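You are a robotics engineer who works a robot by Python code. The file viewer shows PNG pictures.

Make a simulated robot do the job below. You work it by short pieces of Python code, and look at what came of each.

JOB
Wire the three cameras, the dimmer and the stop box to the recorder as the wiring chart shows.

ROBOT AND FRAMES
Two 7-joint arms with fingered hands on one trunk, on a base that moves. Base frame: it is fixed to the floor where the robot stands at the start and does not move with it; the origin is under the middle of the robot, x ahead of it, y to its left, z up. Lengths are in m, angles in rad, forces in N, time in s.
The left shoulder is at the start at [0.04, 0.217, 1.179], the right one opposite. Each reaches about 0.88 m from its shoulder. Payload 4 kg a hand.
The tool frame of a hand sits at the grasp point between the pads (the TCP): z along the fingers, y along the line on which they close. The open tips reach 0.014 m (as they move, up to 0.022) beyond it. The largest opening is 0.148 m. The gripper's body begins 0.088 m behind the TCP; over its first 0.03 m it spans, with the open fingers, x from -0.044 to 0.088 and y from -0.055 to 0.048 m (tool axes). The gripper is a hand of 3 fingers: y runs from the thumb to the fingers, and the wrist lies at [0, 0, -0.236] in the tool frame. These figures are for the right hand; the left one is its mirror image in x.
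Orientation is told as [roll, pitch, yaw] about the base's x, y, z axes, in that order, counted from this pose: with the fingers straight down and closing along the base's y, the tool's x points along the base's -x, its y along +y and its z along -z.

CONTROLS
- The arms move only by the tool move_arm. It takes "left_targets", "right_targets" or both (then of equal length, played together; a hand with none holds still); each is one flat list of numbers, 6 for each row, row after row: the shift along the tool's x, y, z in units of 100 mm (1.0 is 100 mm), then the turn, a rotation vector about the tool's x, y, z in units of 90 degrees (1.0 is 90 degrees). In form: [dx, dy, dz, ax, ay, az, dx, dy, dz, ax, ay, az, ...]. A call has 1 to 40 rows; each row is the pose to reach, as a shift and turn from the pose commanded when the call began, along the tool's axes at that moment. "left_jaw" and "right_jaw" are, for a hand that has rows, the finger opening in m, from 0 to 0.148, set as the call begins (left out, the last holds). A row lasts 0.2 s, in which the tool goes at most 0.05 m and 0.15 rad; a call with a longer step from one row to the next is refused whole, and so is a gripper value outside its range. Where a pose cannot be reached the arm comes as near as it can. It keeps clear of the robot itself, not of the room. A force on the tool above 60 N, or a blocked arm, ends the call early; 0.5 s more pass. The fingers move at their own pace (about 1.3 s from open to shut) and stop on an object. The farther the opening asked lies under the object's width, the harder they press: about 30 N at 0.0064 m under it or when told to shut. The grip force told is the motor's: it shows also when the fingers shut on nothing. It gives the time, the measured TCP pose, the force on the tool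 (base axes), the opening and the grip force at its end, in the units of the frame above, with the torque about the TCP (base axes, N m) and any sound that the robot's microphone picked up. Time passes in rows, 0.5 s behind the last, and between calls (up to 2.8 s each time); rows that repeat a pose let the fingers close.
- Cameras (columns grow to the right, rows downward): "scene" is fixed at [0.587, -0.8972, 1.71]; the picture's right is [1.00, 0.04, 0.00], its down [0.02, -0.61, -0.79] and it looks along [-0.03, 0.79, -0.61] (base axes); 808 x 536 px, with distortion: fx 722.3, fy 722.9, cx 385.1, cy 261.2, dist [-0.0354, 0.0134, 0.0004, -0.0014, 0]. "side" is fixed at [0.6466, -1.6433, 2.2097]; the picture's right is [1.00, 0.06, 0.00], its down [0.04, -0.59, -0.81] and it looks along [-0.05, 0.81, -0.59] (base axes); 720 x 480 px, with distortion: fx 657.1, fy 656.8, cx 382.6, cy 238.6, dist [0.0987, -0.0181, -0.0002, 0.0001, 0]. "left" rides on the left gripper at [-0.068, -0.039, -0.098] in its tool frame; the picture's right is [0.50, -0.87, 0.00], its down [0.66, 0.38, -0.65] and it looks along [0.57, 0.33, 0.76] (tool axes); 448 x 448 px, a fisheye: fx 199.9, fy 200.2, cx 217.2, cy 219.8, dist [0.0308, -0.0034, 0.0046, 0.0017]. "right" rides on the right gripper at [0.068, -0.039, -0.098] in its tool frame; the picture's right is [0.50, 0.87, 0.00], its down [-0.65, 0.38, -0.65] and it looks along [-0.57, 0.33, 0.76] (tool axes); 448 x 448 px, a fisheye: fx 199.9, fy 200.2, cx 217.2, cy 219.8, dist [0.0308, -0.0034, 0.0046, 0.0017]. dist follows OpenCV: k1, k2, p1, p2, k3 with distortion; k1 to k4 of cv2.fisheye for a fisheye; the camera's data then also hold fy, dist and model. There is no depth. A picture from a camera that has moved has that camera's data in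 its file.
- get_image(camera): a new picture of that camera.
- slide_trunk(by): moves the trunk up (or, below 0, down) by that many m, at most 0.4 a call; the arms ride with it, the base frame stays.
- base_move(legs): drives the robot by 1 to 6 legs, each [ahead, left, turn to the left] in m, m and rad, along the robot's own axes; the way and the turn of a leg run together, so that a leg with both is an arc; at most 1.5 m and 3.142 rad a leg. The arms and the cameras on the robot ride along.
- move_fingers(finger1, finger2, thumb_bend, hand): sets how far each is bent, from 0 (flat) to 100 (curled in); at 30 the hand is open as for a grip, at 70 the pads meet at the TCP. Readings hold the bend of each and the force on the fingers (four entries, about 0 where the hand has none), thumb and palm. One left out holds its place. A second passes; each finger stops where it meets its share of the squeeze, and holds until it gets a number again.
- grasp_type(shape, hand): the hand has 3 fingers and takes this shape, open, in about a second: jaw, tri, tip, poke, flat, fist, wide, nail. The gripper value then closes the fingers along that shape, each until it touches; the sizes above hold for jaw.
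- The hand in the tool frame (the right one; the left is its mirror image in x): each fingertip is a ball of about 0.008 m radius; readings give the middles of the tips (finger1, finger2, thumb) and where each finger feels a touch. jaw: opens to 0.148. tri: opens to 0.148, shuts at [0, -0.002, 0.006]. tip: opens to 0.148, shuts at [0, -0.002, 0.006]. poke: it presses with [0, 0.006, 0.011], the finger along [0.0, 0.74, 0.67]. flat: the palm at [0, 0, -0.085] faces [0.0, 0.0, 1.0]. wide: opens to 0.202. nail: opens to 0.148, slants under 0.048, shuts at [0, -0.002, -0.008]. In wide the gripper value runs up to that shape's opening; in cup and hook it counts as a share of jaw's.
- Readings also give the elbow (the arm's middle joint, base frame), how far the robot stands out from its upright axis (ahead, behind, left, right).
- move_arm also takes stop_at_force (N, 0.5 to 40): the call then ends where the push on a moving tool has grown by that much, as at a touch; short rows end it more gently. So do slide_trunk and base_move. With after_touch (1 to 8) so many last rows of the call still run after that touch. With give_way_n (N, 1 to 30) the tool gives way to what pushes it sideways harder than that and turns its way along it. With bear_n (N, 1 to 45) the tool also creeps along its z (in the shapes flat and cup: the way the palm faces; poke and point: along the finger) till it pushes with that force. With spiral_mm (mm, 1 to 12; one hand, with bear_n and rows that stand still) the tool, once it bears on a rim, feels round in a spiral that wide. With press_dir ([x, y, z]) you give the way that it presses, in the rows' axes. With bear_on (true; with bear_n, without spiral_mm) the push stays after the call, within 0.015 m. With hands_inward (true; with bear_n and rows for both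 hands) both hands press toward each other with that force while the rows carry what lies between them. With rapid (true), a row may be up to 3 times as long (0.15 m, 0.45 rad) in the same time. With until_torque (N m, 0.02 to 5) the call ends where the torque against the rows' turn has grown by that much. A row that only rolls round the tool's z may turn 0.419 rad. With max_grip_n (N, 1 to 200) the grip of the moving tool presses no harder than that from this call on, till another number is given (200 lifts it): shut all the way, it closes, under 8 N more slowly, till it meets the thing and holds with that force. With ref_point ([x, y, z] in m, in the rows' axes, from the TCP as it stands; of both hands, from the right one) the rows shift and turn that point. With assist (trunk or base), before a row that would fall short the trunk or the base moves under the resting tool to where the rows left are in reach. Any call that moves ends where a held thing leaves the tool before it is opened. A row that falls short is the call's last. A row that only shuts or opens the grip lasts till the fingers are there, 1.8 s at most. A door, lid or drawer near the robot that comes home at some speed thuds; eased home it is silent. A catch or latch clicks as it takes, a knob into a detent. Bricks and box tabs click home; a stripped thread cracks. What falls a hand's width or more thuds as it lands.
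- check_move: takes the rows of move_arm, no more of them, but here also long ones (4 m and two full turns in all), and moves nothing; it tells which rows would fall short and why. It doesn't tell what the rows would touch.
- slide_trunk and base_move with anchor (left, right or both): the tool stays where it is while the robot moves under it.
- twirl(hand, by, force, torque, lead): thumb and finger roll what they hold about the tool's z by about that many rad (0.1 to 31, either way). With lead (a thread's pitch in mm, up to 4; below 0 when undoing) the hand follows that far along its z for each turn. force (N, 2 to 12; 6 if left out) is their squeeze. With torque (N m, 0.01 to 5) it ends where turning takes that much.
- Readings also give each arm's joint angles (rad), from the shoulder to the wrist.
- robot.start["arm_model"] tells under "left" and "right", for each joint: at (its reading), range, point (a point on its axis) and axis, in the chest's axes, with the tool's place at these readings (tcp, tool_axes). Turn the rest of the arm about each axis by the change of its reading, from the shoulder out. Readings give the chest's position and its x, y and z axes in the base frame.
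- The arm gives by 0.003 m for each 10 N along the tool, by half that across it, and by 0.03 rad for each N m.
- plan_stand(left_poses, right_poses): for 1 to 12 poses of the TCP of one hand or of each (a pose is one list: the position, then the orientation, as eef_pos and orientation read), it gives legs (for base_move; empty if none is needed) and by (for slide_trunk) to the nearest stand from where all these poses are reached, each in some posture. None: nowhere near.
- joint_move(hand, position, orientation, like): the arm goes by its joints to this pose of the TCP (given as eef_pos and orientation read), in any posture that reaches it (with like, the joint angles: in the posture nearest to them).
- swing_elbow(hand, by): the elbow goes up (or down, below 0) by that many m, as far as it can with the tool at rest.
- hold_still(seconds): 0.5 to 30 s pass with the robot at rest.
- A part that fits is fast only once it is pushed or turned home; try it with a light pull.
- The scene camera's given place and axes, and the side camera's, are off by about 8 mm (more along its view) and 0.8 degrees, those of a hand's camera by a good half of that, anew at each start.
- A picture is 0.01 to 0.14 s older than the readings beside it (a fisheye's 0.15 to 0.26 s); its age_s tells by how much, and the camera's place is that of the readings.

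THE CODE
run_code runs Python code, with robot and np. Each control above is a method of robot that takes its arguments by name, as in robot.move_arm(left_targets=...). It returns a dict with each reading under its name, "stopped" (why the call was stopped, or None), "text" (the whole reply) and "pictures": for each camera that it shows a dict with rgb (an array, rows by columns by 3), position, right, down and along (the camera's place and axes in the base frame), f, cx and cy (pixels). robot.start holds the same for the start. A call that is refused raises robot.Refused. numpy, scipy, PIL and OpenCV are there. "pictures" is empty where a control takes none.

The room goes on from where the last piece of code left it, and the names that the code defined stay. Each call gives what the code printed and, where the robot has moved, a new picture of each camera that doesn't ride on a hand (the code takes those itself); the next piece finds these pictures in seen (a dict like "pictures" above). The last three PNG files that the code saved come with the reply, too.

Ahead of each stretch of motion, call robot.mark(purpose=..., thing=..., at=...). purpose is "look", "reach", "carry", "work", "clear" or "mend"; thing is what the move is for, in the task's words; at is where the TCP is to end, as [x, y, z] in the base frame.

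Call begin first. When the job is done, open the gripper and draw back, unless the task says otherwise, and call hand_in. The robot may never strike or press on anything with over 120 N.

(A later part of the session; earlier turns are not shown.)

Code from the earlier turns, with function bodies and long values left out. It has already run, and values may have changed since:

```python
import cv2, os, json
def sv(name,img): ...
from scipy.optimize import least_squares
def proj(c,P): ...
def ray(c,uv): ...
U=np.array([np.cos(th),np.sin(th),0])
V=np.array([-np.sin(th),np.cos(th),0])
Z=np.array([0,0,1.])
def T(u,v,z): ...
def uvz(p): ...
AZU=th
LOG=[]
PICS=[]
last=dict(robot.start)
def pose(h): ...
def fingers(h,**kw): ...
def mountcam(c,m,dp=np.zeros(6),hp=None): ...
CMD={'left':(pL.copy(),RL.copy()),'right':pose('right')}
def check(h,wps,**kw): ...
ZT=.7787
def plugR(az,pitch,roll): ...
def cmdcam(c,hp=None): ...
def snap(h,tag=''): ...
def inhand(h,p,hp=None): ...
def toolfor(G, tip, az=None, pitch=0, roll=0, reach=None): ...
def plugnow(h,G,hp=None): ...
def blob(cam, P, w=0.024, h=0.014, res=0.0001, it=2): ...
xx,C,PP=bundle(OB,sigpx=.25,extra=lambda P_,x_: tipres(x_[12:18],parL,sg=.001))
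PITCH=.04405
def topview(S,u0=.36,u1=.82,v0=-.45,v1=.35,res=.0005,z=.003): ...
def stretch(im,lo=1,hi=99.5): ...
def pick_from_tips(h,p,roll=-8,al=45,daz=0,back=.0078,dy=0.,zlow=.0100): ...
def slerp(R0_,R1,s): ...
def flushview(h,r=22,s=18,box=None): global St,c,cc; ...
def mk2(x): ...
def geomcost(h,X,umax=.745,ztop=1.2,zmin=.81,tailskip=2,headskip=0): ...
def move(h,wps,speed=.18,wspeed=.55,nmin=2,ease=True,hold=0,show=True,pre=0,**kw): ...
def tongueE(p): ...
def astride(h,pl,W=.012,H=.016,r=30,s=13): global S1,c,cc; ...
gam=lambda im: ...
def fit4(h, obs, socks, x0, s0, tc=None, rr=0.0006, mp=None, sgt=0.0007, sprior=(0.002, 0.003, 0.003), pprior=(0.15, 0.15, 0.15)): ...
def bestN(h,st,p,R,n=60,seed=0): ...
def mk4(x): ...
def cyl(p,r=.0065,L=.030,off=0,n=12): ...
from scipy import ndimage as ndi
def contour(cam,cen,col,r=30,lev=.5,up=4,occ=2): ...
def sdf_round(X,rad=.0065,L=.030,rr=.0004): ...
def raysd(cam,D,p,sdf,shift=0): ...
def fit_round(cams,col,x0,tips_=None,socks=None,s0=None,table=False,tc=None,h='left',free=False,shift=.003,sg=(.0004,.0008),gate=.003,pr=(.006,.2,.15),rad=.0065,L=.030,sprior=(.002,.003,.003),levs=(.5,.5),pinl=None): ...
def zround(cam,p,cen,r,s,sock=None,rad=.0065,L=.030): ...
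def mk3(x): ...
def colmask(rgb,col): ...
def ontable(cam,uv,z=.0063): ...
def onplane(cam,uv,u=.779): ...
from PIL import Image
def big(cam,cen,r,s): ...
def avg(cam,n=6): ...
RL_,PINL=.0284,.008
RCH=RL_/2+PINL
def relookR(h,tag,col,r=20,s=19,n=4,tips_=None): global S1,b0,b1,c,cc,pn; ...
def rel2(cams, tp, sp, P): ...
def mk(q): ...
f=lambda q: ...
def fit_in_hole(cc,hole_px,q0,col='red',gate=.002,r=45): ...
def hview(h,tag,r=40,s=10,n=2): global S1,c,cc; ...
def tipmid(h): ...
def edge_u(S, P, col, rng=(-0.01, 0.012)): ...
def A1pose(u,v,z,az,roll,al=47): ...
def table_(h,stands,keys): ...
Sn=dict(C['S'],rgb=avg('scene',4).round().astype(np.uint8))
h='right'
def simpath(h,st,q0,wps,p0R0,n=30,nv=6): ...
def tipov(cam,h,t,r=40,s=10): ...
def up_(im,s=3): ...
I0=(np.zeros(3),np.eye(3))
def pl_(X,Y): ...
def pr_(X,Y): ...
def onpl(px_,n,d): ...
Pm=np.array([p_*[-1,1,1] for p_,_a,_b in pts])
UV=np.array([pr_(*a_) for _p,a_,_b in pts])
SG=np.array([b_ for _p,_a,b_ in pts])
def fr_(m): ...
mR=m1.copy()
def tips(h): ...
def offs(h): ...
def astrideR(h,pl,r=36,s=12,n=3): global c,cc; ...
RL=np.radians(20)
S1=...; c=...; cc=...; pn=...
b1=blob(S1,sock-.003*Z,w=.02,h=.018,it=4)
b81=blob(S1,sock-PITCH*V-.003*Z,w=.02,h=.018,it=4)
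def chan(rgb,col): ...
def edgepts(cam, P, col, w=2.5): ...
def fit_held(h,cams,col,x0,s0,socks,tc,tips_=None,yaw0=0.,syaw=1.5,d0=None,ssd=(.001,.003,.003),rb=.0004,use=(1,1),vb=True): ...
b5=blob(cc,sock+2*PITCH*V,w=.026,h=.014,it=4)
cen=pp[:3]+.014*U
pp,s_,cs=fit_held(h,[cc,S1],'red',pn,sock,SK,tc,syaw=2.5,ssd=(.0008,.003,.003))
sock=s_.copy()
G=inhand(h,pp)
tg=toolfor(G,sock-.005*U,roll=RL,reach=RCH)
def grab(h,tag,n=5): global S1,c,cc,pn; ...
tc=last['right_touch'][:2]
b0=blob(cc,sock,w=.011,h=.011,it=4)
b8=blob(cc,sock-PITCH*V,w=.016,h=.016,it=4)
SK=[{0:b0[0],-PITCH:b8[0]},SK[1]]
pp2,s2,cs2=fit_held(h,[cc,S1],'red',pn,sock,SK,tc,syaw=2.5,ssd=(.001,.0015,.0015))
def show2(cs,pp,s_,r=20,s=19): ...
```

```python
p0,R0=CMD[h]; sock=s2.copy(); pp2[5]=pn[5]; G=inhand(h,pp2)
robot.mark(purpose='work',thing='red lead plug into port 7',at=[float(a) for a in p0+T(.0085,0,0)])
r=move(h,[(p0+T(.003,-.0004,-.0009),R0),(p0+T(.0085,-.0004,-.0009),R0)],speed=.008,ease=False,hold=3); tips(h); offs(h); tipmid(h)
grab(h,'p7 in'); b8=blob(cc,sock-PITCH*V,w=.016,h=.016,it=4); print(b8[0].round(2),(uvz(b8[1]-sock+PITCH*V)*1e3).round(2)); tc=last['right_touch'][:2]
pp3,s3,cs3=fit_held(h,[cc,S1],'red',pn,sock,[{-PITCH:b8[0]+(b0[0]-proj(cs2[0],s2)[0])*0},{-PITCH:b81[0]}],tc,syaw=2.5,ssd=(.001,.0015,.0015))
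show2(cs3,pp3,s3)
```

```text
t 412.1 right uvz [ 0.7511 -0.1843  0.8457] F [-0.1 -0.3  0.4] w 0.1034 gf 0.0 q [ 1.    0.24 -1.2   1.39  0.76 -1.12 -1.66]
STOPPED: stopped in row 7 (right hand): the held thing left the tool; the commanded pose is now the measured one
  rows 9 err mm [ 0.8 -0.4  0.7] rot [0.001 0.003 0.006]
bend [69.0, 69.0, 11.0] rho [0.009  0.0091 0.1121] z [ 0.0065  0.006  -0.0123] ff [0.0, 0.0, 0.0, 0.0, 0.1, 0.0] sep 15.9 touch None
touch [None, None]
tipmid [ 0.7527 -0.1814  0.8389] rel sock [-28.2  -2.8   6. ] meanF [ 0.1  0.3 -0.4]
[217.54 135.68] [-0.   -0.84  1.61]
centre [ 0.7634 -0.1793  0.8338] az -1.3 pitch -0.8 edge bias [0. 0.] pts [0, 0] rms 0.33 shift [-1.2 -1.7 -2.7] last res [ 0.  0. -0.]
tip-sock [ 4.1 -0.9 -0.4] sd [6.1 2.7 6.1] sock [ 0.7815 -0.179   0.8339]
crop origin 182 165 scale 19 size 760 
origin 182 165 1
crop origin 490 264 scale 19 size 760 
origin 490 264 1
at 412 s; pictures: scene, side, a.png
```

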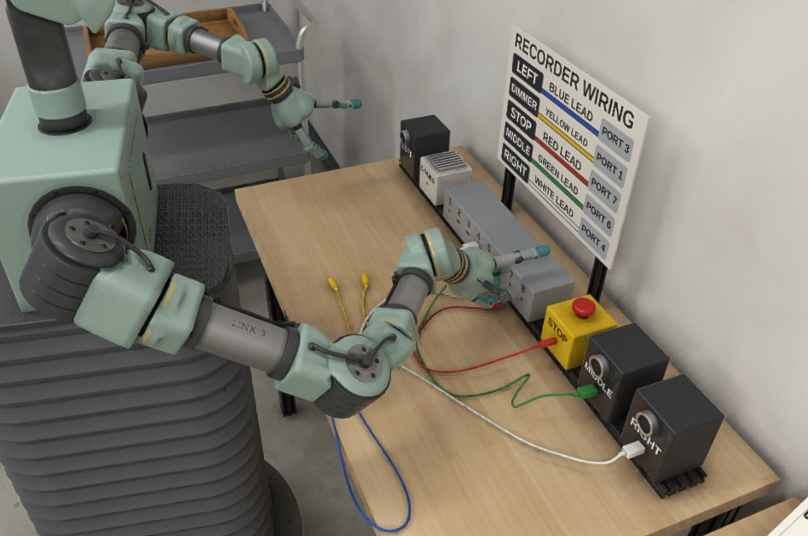

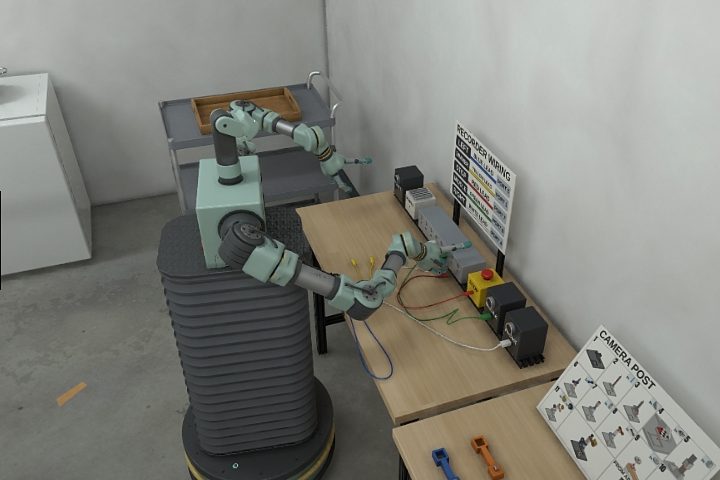

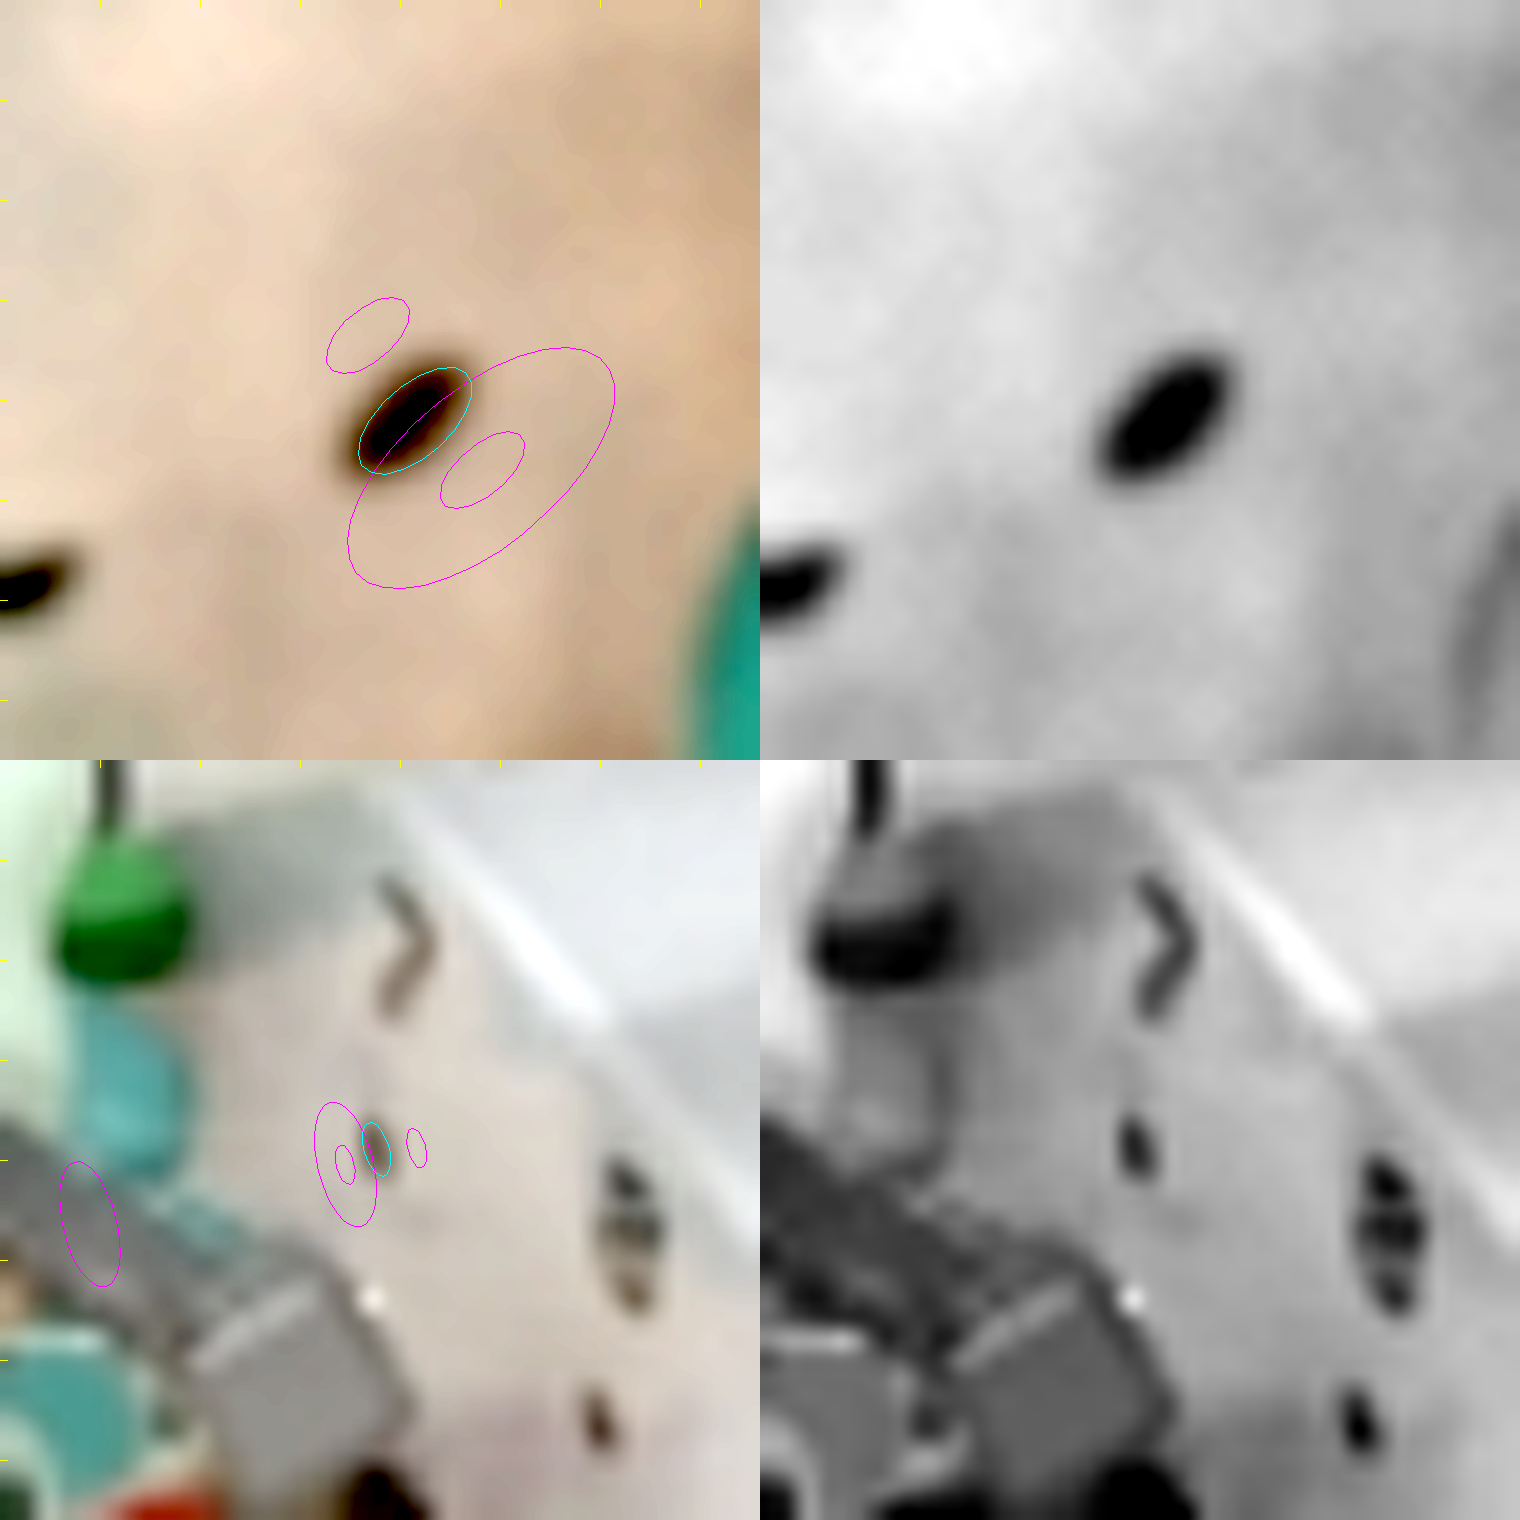

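```python
print(r['text'][:400])
Image.fromarray(gam(cc['rgb'])).resize((896,896),Image.LANCZOS).save('b.png')
sv('a.png',gam(topview(S1,u0=.50,u1=.86,v0=-.40,v1=.05,res=.0003,z=.005)))
```

```text
clock: 412.1
left_eef_pos: [0.4031, 0.4728, 0.9374]
left_orientation: [-0.529, 0.143, 2.072]
left_contact_force: [-0.2, 0.0, -0.3]
left_torque: [0.02, -0.04, 0.03]
left_grip_width: 0.1152
left_gripper_force: 0.1
left_shape: fingers
left_bend: [62.0, 62.0, 16.0]
left_finger forces: [0.0, 0.0, 0.0, 0.0, 0.0, 0.0]
left_fingertips: [[-0.0202, 0.0122, 0.0064], [0.0205, 0.0106, 0.0055], [0.0, -0.1144, -
at 412 s; pictures: b.png, a.png
```

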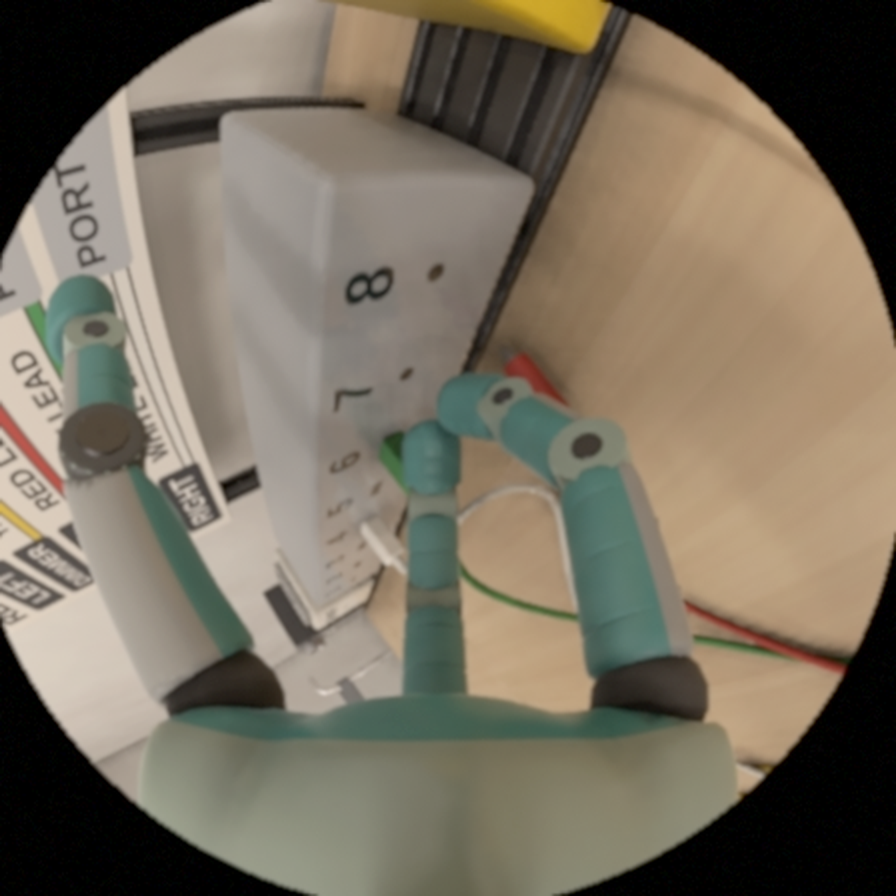

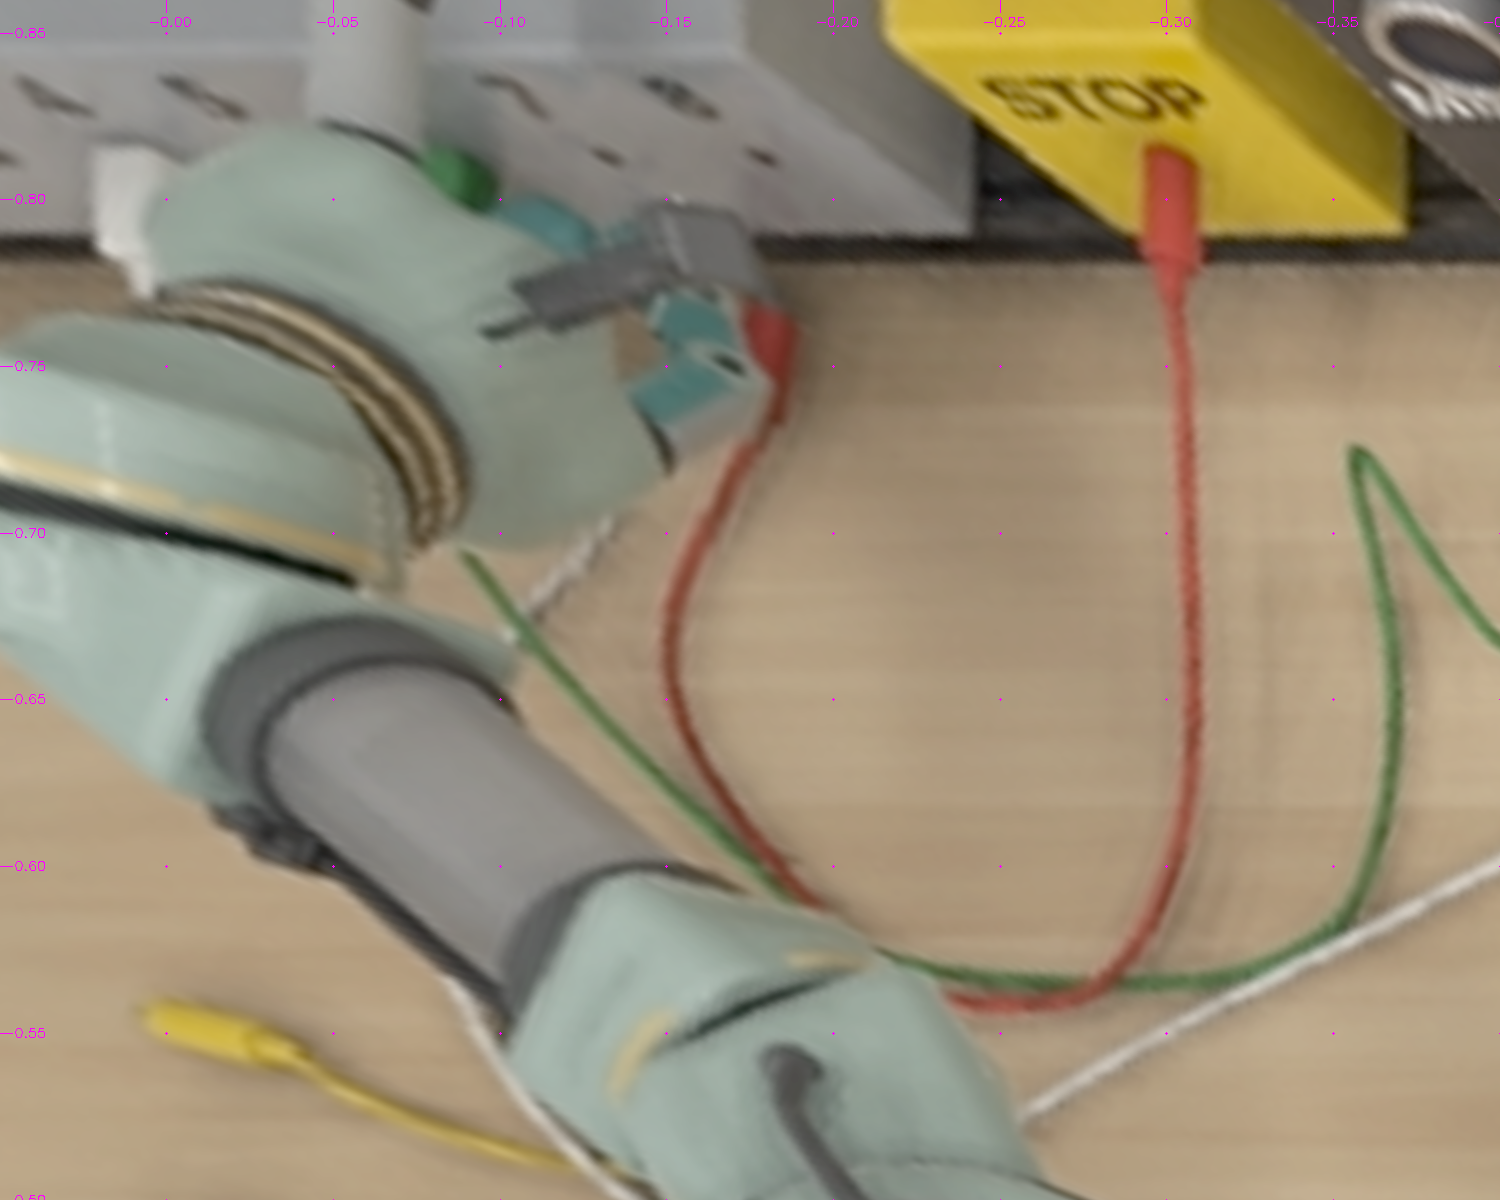

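```python
pics=[[p for p in PICS if p.get('tag')==t][-1] for t in('p7 pre','p7 5','p7 in')]
pics[2]=dict(pics[2],rgb=cc['rgb'],cmd=(pics[1]['cmd'][0]+T(.0085,-.0004,-.0009),pics[1]['cmd'][1]))
ims=[]; OBS=[]
for p_ in pics:
    cam=cmdcam(p_); o={}
    for k in(8,7,5,3,2,1):
        P=sock-(k-7)*PITCH*V
        try: b_=blob(cam,P,w=(.014 if k in(8,7) else .034),h=.014,it=4); o[k]=b_[0]; print(k,b_[0].round(1),(uvz(b_[1]-P)*1e3).round(1),np.round(b_[2],4))
        except Exception as e: print(k,e)
    OBS.append(o); im=cv2.resize(gam(cam['rgb'])[100:310,150:240],None,fx=5,fy=5,interpolation=cv2.INTER_CUBIC)
    for k,uv in o.items(): cv2.drawMarker(im,tuple(((uv-[150,100]+.5)*5).astype(int).tolist()),(255,0,255),0,5)
    ims.append(im)
sv('a.png',np.hstack(ims))
```

```text
8 [200.  116.4] [-0.  -0.   0.8] [0.0054 0.0054]
7 [189.5 164.9] [ 0.  -0.3  1.4] [0.0053 0.0051]
5 [179.  224.5] [-0.  -3.1  2. ] [0.0179 0.0077]
3 [174.  257.1] [ 0.  -6.1  2.7] [0.0191 0.0078]
2 [172.1 268.1] [-0.  -8.6  3.9] [0.0142 0.0065]
1 [171.  276.6] [ -0.  -11.7   4.2] [0.0146 0.0065]
8 [210.9 128.1] [-0.   0.1 -0.2] [0.0053 0.0051]
7 [197.8 178.8] [-0.  -0.1  0.4] [0.005 0.005]
5 [185.3 236.1] [-0.  -4.8  0.5] [0.0253 0.0103]
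3 [178.5 267.5] [ 0.  -6.7  1.7] [0.0206 0.0083]
2 [176.  277.7] [ 0.  -9.1  3.2] [0.016  0.0067]
1 [174.5 285.1] [ -0.  -13.6   3.6] [0.0223 0.0074]
8 [217.5 135.7] [0.  0.2 0.1] [0.0053 0.0052]
7 [202.9 186.6] [-0.  -0.2  0.7] [0.0054 0.0051]
5 [188.8 242.4] [ 0.  -5.4  0.8] [0.0264 0.011 ]
3 [181.1 272.1] [ 0.  -8.8  2. ] [0.0226 0.0084]
2 [178.3 281.8] [  0.  -11.8   3.5] [0.0161 0.0067]
1 [178.5 291.1] [ 0.   8.6 -2. ] [0.0395 0.0133]
at 412 s; pictures: a.png
```

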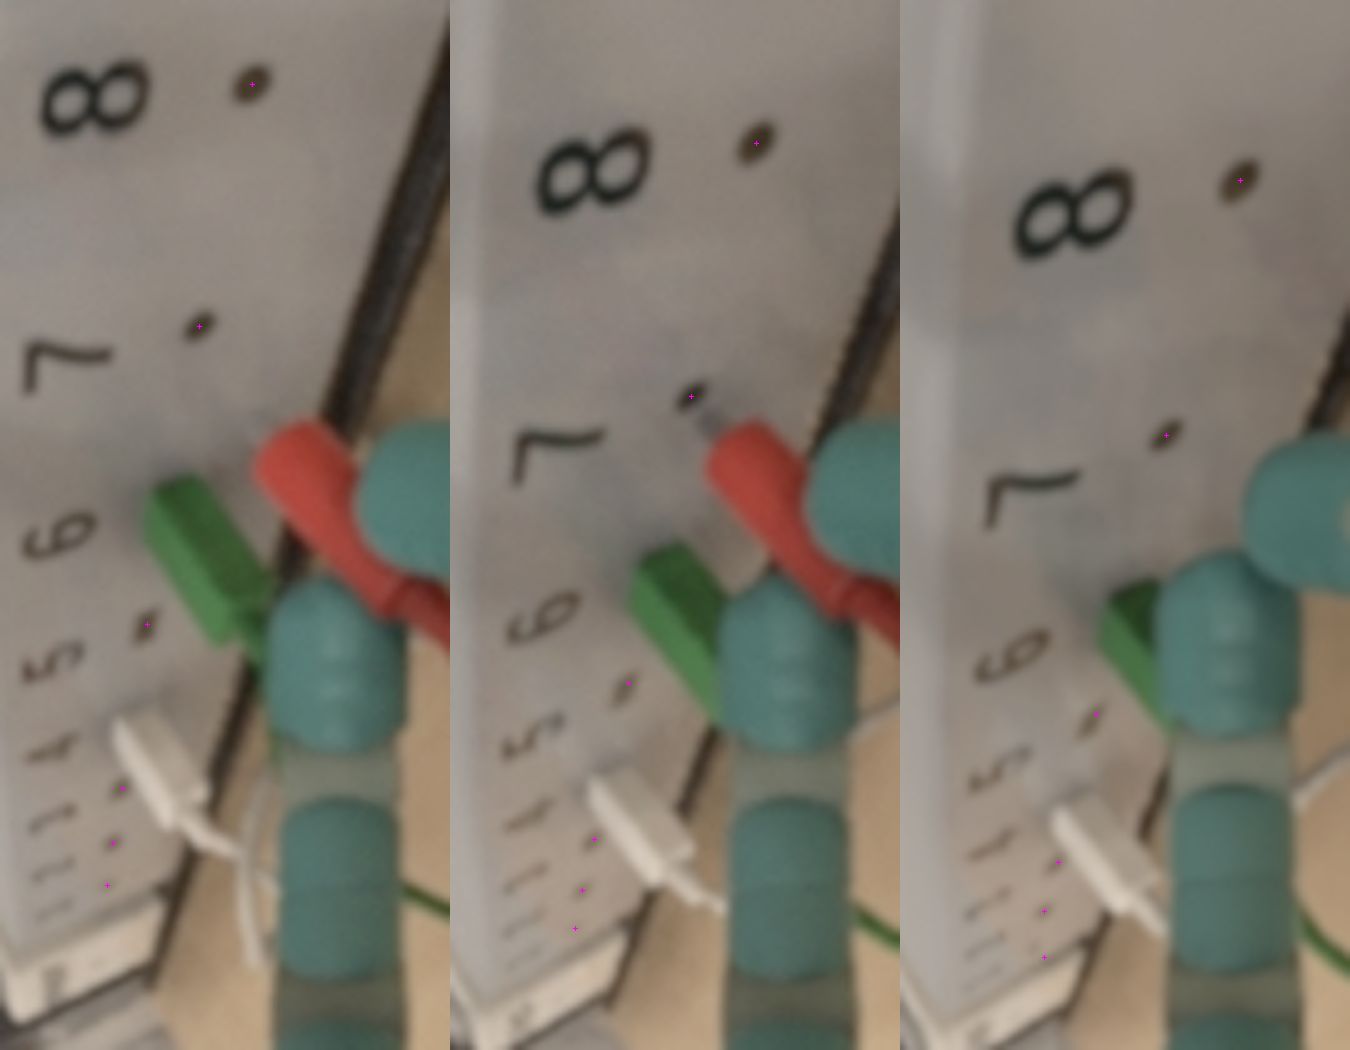

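```python
def spot(cam,uv,r=4):
    g=cam['rgb'].astype(np.float32).mean(2); uv=np.array(uv,float)
    for _ in range(2):
        x0,y0=np.round(uv).astype(int); yy,xx=np.mgrid[y0-r:y0+r+1,x0-r:x0+r+1]; z=g[yy,xx].ravel(); xx=xx.ravel(); yy=yy.ravel()
        def f(p):
            dx,dy=xx-p[0],yy-p[1]; a=(dx*np.cos(p[4])+dy*np.sin(p[4]))/p[2]; b=(-dx*np.sin(p[4])+dy*np.cos(p[4]))/p[3]
            A=np.c_[np.ones(len(z)),dx,dy,np.exp(-.5*(a*a+b*b))]; return A@np.linalg.lstsq(A,z,rcond=None)[0]-z
        so=least_squares(f,[uv[0],uv[1],1.6,1.1,-.9],loss='soft_l1',f_scale=2); uv=so.x[:2]
    return uv
OB=[]
for i,p_ in enumerate(pics):
    o={k:spot(p_,uv if not(i==2 and k==1) else (176.5,289),r=5 if k in(8,7,5) else 3) for k,uv in OBS[i].items()}; OB.append(o); print({k:v.round(2).tolist() for k,v in o.items()})
def fcal(x,show=False):
    m=x[:6]; s0=x[6:9]; r=[((proj(mountcam(c,m,hp=I0),Pm)-UV)/SG[:,None]).ravel(),m/np.r_[[.004]*3,[.008]*3],np.array([(s0-T(.7795,-.181,.8345))@a for a in(U,V,Z)])/.004]
    for i,p_ in enumerate(pics):
        dp=x[9+6*i:15+6*i]; cam=mountcam(p_,m,dp=dp,hp=p_['cmd']); ks=[k for k in OB[i] if k!=3]
        e=proj(cam,np.array([s0-(k-7)*PITCH*V for k in ks]))-np.array([OB[i][k] for k in ks]); r+=[(e/np.array([.12 if k>=7 else .25 for k in ks])[:,None]).ravel(),dp/np.r_[[.001]*3,[.004]*3]]
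        if show: print(e.round(2).tolist(),(uvz(dp[:3])*1e3).round(1),dp[3:].round(4),'socket in command frame',uvz(s0-dp[:3]-np.cross(dp[3:],s0-p_['cmd'][0])))
    return np.concatenate(r)
so=least_squares(fcal,np.r_[mR,sock,np.zeros(18)],x_scale=.001,loss='soft_l1'); x=so.x; fcal(x,True); sd=np.sqrt(np.diag(np.linalg.inv(so.jac.T@so.jac)))
print('mount',x[:6],sd[:6],'\nsock',uvz(x[6:9]),sd[6:9]); print((proj(mountcam(c,x[:6],hp=I0),Pm)-UV).round(1).tolist())
```

```text
{8: [199.99, 116.34], 7: [189.5, 164.82], 5: [178.65, 224.9], 3: [174.09, 256.63], 2: [172.05, 268.09], 1: [170.97, 276.52]}
{8: [210.98, 127.93], 7: [197.82, 178.66], 5: [184.4, 237.44], 3: [178.05, 267.67], 2: [175.94, 277.66], 1: [78.35, 153.61]}
{8: [217.75, 135.32], 7: [202.85, 186.64], 5: [187.73, 243.81], 3: [181.14, 271.76], 2: [178.32, 281.75], 1: [176.01, 288.89]}
[[-0.04, -0.01], [0.06, -0.01], [-0.02, 0.07], [0.05, -0.04], [-0.04, 0.07]] [-0.3 -0.5 -0.1] [-0.0009 -0.0002  0.0044] socket in command frame [ 0.7804 -0.1783  0.8343]
[[-0.01, 0.01], [0.03, -0.02], [-0.26, 0.08], [-0.15, -0.42], [95.91, 131.31]] [ 0.  -0.   0.3] [ 0.0001 -0.0002  0.0063] socket in command frame [ 0.7801 -0.1788  0.8338]
[[-0.04, 0.04], [0.08, -0.09], [-0.2, 0.2], [-0.23, -0.01], [0.34, 0.06]] [ 0.2  0.4 -0.1] [0.0011 0.0005 0.0064] socket in command frame [ 0.7799 -0.1792  0.8343]
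mount [ 0.0008 -0.0011 -0.0013  0.001   0.0054 -0.0071] [0.0002 0.0003 0.0003 0.0035 0.0027 0.0028] 
sock [ 0.7801 -0.1786  0.8341] [0.0006 0.0007 0.0007]
[[0.5, 0.3], [-0.2, -0.1], [0.4, 0.3], [-0.4, 0.3], [0.2, 0.4], [-0.2, -0.6], [-0.7, -1.3], [-0.1, -1.4], [1.3, 0.4], [2.3, 1.4]]
at 412 s; pictures: none, as the robot has not moved
```

```python
mR_old=mR.copy(); mR=x[:6].copy(); sock7=x[6:9].copy()
keep=(CMD[h],last['right_fingertips'])
lg=[e for e in LOG if abs(e['clock']-410.3)<.05][-1]; lg0=[e for e in LOG if abs(e['clock']-408.8)<.05][-1]
for p_,e,cam_,S_,i in((pics[0],lg0,cs[0],cs[1],0),(pics[1],lg,cs2[0],cs2[1],1)):
    dp=x[9+6*i:15+6*i]; cam=dict(mountcam(p_,mR,dp=dp,hp=p_['cmd']),rgb=cam_['rgb']); CMD[h]=(cam['tcp'],cam['R']); last['right_fingertips']=e['right_fingertips']; tc_=e['right_touch'][:2]
    Sx=dict(C['S'],rgb=S_['rgb']); x0=plugnow(h,G)
    for y0,sy in((0,30),(4.5,2.5),(-4.5,2.5)):
        a_=fit_held(h,[cam,Sx],'red',x0,sock7,[{0:OB[i][7],-PITCH:OB[i][8]},SK[1]],tc_,yaw0=y0,syaw=sy,ssd=(.0005,.001,.001))
CMD[h],last['right_fingertips']=keep
```

```text
centre [ 0.7363 -0.1786  0.8342] az 5.1 pitch 1.4 edge bias [0.15 0.02] pts [106, 49] rms 0.16 shift [ 0.  -2.1 -2.2] last res [ 0.1  0.  -0.2]
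tip-sock [-21.7   1.9   0.6] sd [0.8 1.8 1.4] sock [ 0.7801 -0.1786  0.8341]
centre [ 0.7349 -0.1802  0.8353] az -3.2 pitch 8.0 edge bias [-0.08  0.03] pts [117, 50] rms 0.24 shift [ 0.1 -2.  -2. ] last res [ 0.3  0.1 -1.7]
tip-sock [-23.3  -2.8   4.3] sd [0.8 1.3 1. ] sock [ 0.7801 -0.1787  0.8341]
centre [ 0.7362 -0.1788  0.8343] az 4.4 pitch 2.0 edge bias [0.12 0.01] pts [108, 50] rms 0.17 shift [ 0.  -2.1 -2.2] last res [ 0.1  0.  -0.1]
tip-sock [-21.8   1.5   1. ] sd [0.8 1.5 1.2] sock [ 0.7801 -0.1786  0.8341]
centre [ 0.7543 -0.1774  0.8337] az 4.8 pitch -2.3 edge bias [-0.07 -0.26] pts [103, 37] rms 0.19 shift [ 0.1 -2.  -2.4] last res [-0.1  0.3 -0.2]
tip-sock [-3.7  3.1 -1.4] sd [0.7 1.5 1.2] sock [ 0.7801 -0.1786  0.8341]
centre [ 0.7534 -0.1784  0.8344] az -0.1 pitch 1.4 edge bias [-0.18 -0.25] pts [107, 37] rms 0.29 shift [ 0.  -2.  -2.3] last res [ 0.   0.3 -2.6]
tip-sock [-4.5  0.2  0.8] sd [0.7 1.2 1. ] sock [ 0.7801 -0.1786  0.8341]
centre [ 0.7543 -0.1775  0.8337] az 4.4 pitch -2.2 edge bias [-0.08 -0.26] pts [103, 37] rms 0.19 shift [ 0.  -2.  -2.4] last res [-0.1  0.3 -0.2]
tip-sock [-3.7  2.9 -1.2] sd [0.7 1.3 1.1] sock [ 0.7801 -0.1786  0.8341]
at 412 s; pictures: none, as the robot has not moved
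```

```python
CMD[h]=pose(h); c=snap(h,'r2 fallen'); cc=dict(cmdcam(c),rgb=avg(h,4).round().astype(np.uint8))
x0=np.r_[T(.757,-.18,.786),AZU,0,0]
r2h,_,cs=fit_round([cc,S1],'red',x0,table=True,levs=(.45,.35),rad=.0063,L=.0284,h=h,gate=.005)
sv('a.png',np.hstack([zround(cs[0],r2h,r2h[:3],36,11,rad=.0063,L=RL_),zround(cs[1],r2h,r2h[:3],22,18,rad=.0063,L=RL_)]))
```

```text
centre [ 0.7538 -0.176   0.7853] az -12.3 pitch -0.3 rad 6.30 L 28.4 pts [101, 64] rms 0.58 sd [0.3 0.9 1. ] [1.4 1.1] shift [-0.9 -1.9 -3.1]
crop origin 231 157 scale 11 size 792 
crop origin 471 284 scale 18 size 792
at 412 s; pictures: a.png
```

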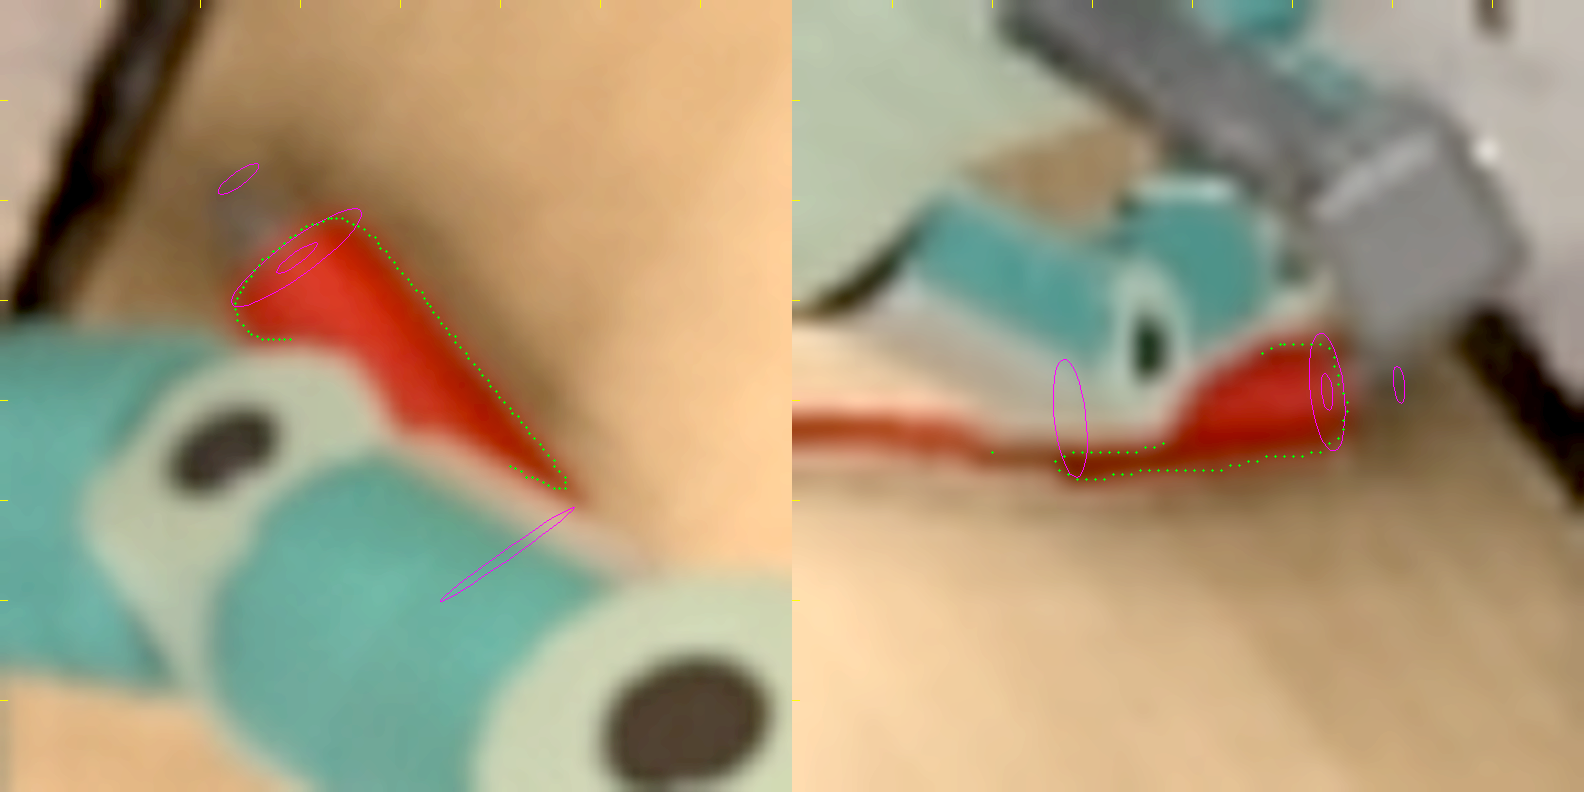

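```python
def crop(cam,x0,x1,y0,y1,s): 
    im=cv2.resize(gam(cam['rgb'][y0:y1,x0:x1].copy()),None,fx=s,fy=s,interpolation=cv2.INTER_CUBIC)
    for x_ in range(x0-x0%10+10,x1,10): cv2.putText(im,str(x_),(int((x_-x0+.5)*s)-12,12),0,.4,(255,0,255),1); cv2.line(im,(int((x_-x0+.5)*s),14),(int((x_-x0+.5)*s),22),(255,0,255),1)
    for y_ in range(y0-y0%10+10,y1,10): cv2.putText(im,str(y_),(0,int((y_-y0+.5)*s)+4),0,.4,(255,0,255),1); cv2.line(im,(26,int((y_-y0+.5)*s)),(34,int((y_-y0+.5)*s)),(255,0,255),1)
    return im
Sq=dict(Sn,position=cs[1]['position']); cpre=dict(cmdcam(pics[0]),rgb=pics[0]['rgb'])
# white cord as seen in the scene picture, lifted to several heights, drawn into the hand pictures
W_ap=[(.757,-.05),(.757,-.085),(.748,-.115),(.73,-.135),(.712,-.14),(.695,-.128),(.675,-.108),(.64,-.085)]
G_ap=[(.775,-.087),(.745,-.07),(.71,-.08),(.675,-.106),(.64,-.14),(.60,-.183)]
def lifted(ap,z): 
    out=[]
    for u,v in ap:
        d=ray(C['S'],proj(C['S'],T(u,v,ZT+.005)))[0]; o=Sq['position']; out.append(o+d*(z-o[2])/d[2])
    return np.array(out)
ims=[]
for cam in(cc,cpre):
    im=crop(cam,180,330,200,340,5)
    for ap,zs in((W_ap,(.782,.795,.81)),(G_ap,(.782,.80,.82))):
        for z,colr in zip(zs,((255,0,255),(0,0,255),(255,255,0))):
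            cv2.polylines(im,[((proj(cam,lifted(ap,z))-[180,200]+.5)*5).astype(np.int32)],False,colr,1)
    ims.append(im)
sv('a.png',np.hstack(ims))
for z in(.782,.795,.81): print(z,[uvz(p_)[:2].round(3).tolist() for p_ in lifted(W_ap,z)])
```

```text
0.782 [[0.762, -0.043], [0.762, -0.079], [0.753, -0.109], [0.735, -0.129], [0.716, -0.134], [0.699, -0.122], [0.679, -0.102], [0.644, -0.079]]
0.795 [[0.753, -0.058], [0.753, -0.092], [0.744, -0.122], [0.727, -0.142], [0.709, -0.147], [0.692, -0.135], [0.672, -0.115], [0.637, -0.092]]
0.81 [[0.744, -0.074], [0.744, -0.108], [0.735, -0.137], [0.718, -0.157], [0.7, -0.162], [0.683, -0.15], [0.664, -0.131], [0.63, -0.108]]
at 412 s; pictures: a.png
```

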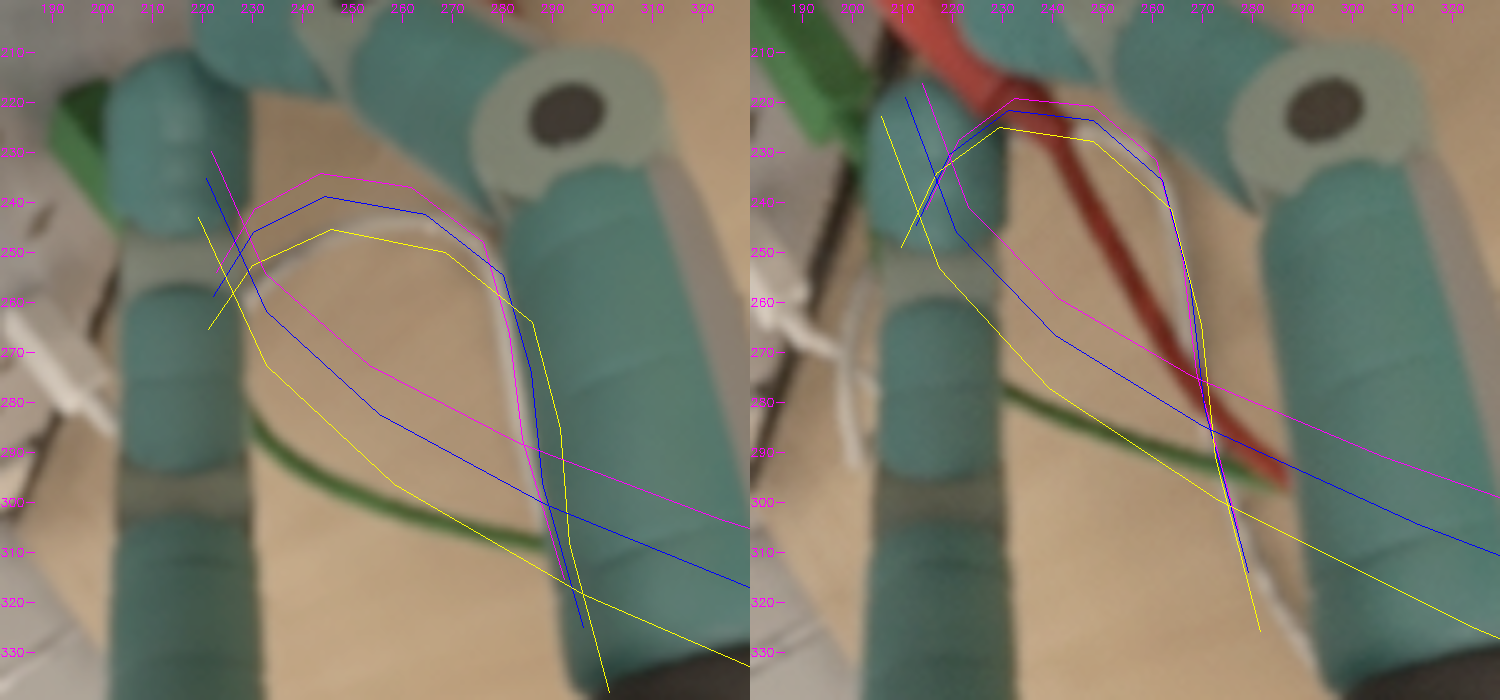

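```python
last['right_fingertips']=[[.866*.0151,.00755,.006],[-.866*.0151,.00755,.006],last['right_fingertips'][2]]
pk=pick_from_tips(h,r2h,roll=0,al=48,daz=2,back=-.0065,zlow=.0098); hv=(pk[0]+.014*Z,pk[1])
print(uvz(pk[0]),check(h,[hv,pk],speed=.04)[:100])
robot.mark(purpose='mend',thing='red lead plug for port 7, fallen on the table',at=[float(a) for a in pk[0]])
r=fingers(h,finger1=66,finger2=66,thumb_bend=0)
p0,R0=CMD[h]
r=move(h,[((p0+hv[0])/2+T(-.004,0,.004),slerp(R0,hv[1],.75)),hv],speed=.05,wspeed=.4,hold=2); tips(h)
astrideR(h,r2h,r=50,s=9)
r2h2,_,cs=fit_round([cc],'red',r2h,table=True,levs=(.45,.35),rad=.0063,L=.0284,h=h,gate=.004)
```

```text
[ 0.7454 -0.1742  0.7981] every row is in reach
right fingertips at the last pose, as now bent (base frame): [[0.754, 0.13, 0.
bend [66.0, 66.0, 8.0] rho [0.0148 0.0155 0.118 ] z [ 0.0063  0.0065 -0.0187] ff [0.0, 0.0, 0.1, 0.1, 0.0, 0.0] sep 25.4 touch None
t 415.0 right uvz [ 0.743  -0.1749  0.8125] F [ 0.3 -0.5 -0.3] w 0.1141 gf 0.1 q [ 0.99  0.04 -1.29  1.24  0.59 -1.49 -1.47]
  rows 8 err mm [-2.3 -0.7  0.4] rot [-0.    -0.002  0.001]
bend [66.0, 66.0, 13.0] rho [0.0148 0.0155 0.118 ] z [ 0.0063  0.0065 -0.0187] ff [0.0, 0.0, 0.0, 0.0, 0.1, 0.1] sep 25.4 touch None
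tips in plug frame (measured) [[-11.1, -13.7, 17.0], [-12.2, 11.7, 16.3], [53.3, 1.2, 127.8]] tip z [0.8024 0.8017]
crop origin 190 161 scale 9 size 900 
centre [ 0.7556 -0.1763  0.7856] az -10.9 pitch 0.3 rad 6.30 L 28.4 pts [133] rms 0.58 sd [0.4 0.6 0.9] [0.8 1.1] shift []
at 415 s; pictures: scene, side, a.png
```

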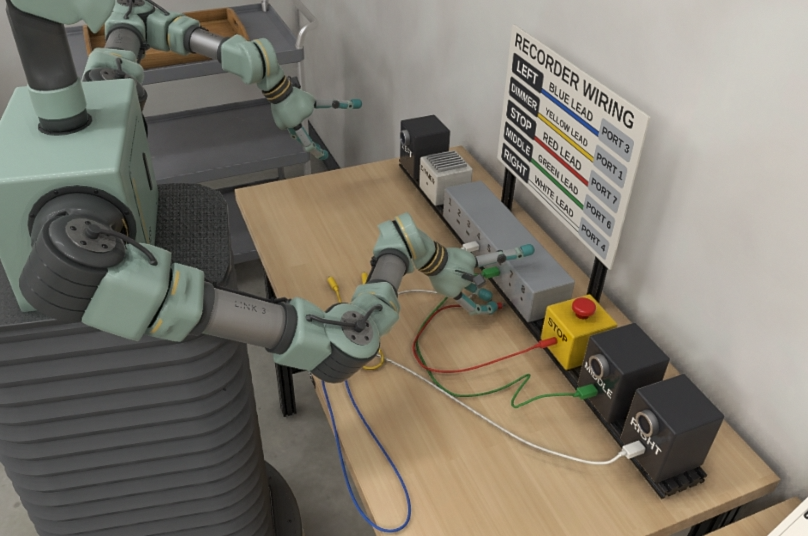

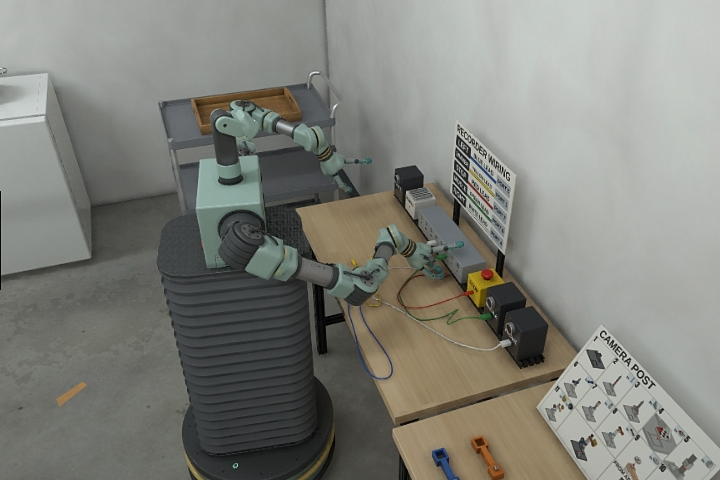

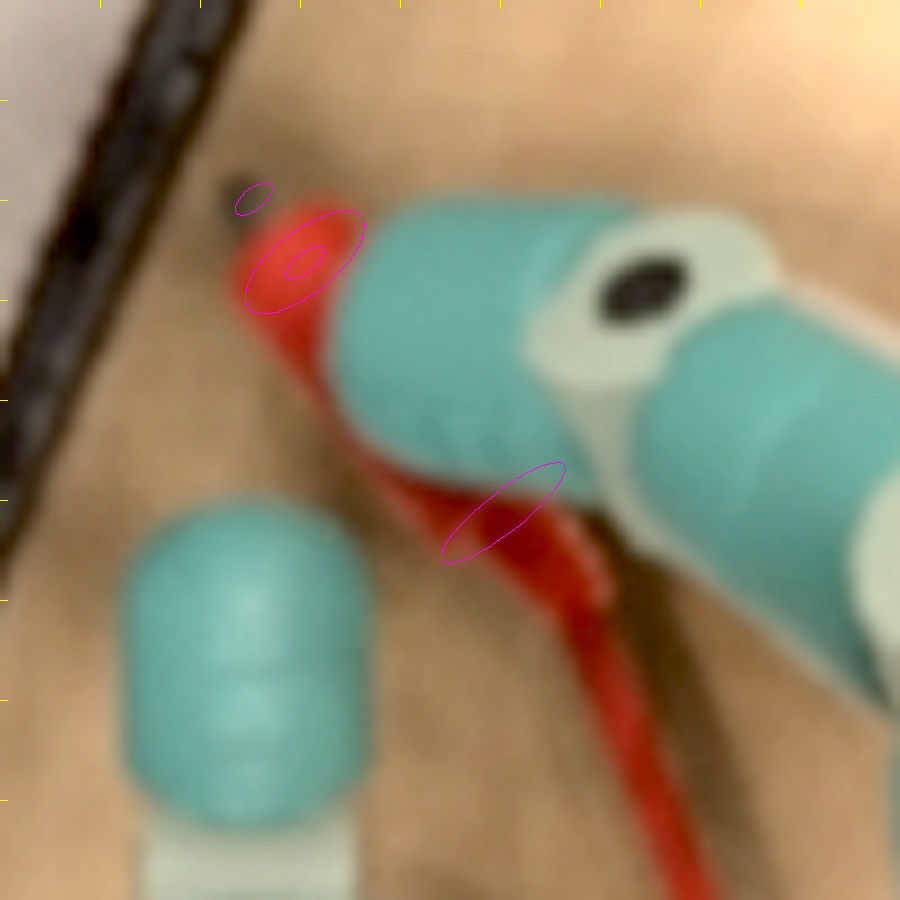

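```python
last['right_fingertips']=[[.866*.0151,.00755,.006],[-.866*.0151,.00755,.006],last['right_fingertips'][2]]
pk=pick_from_tips(h,r2h2,roll=0,al=48,daz=0,back=-.006,zlow=.0099)
r=move(h,[pk],speed=.025,hold=2); tips(h); offs(h)
astrideR(h,r2h2)
```

```text
t 416.6 right uvz [ 0.7448 -0.1753  0.7994] F [ 1.2 -0.7  2.4] w 0.1142 gf 1.1 q [ 0.98  0.02 -1.3   1.2   0.56 -1.46 -1.46]
  rows 5 err mm [-1.9 -0.8  1.2] rot [-0.001 -0.    -0.005]
bend [66.0, 66.0, 9.0] rho [0.0148 0.0151 0.1182] z [ 0.0063  0.0068 -0.0206] ff [0.9, 1.8, 0.1, 0.0, 0.0, 0.0] sep 25.8 touch [[0.0072, 0.0089, 0.0074], [-0.0118, 0.0118, 0.0105], None]
tips [[12.5, 8.0, 6.3], [-13.3, 7.2, 6.8]] touch-centre [-1.9  2.8  2.4] below axis 3.6 F [ 1.2 -0.7  2.4]
tips in plug frame (measured) [[-11.5, -13.6, 3.7], [-10.5, 12.2, 3.9], [53.6, -1.3, 115.1]] tip z [0.7893 0.7895]
crop origin 193 177 scale 12 size 864
at 417 s; pictures: scene, side, a.png
```

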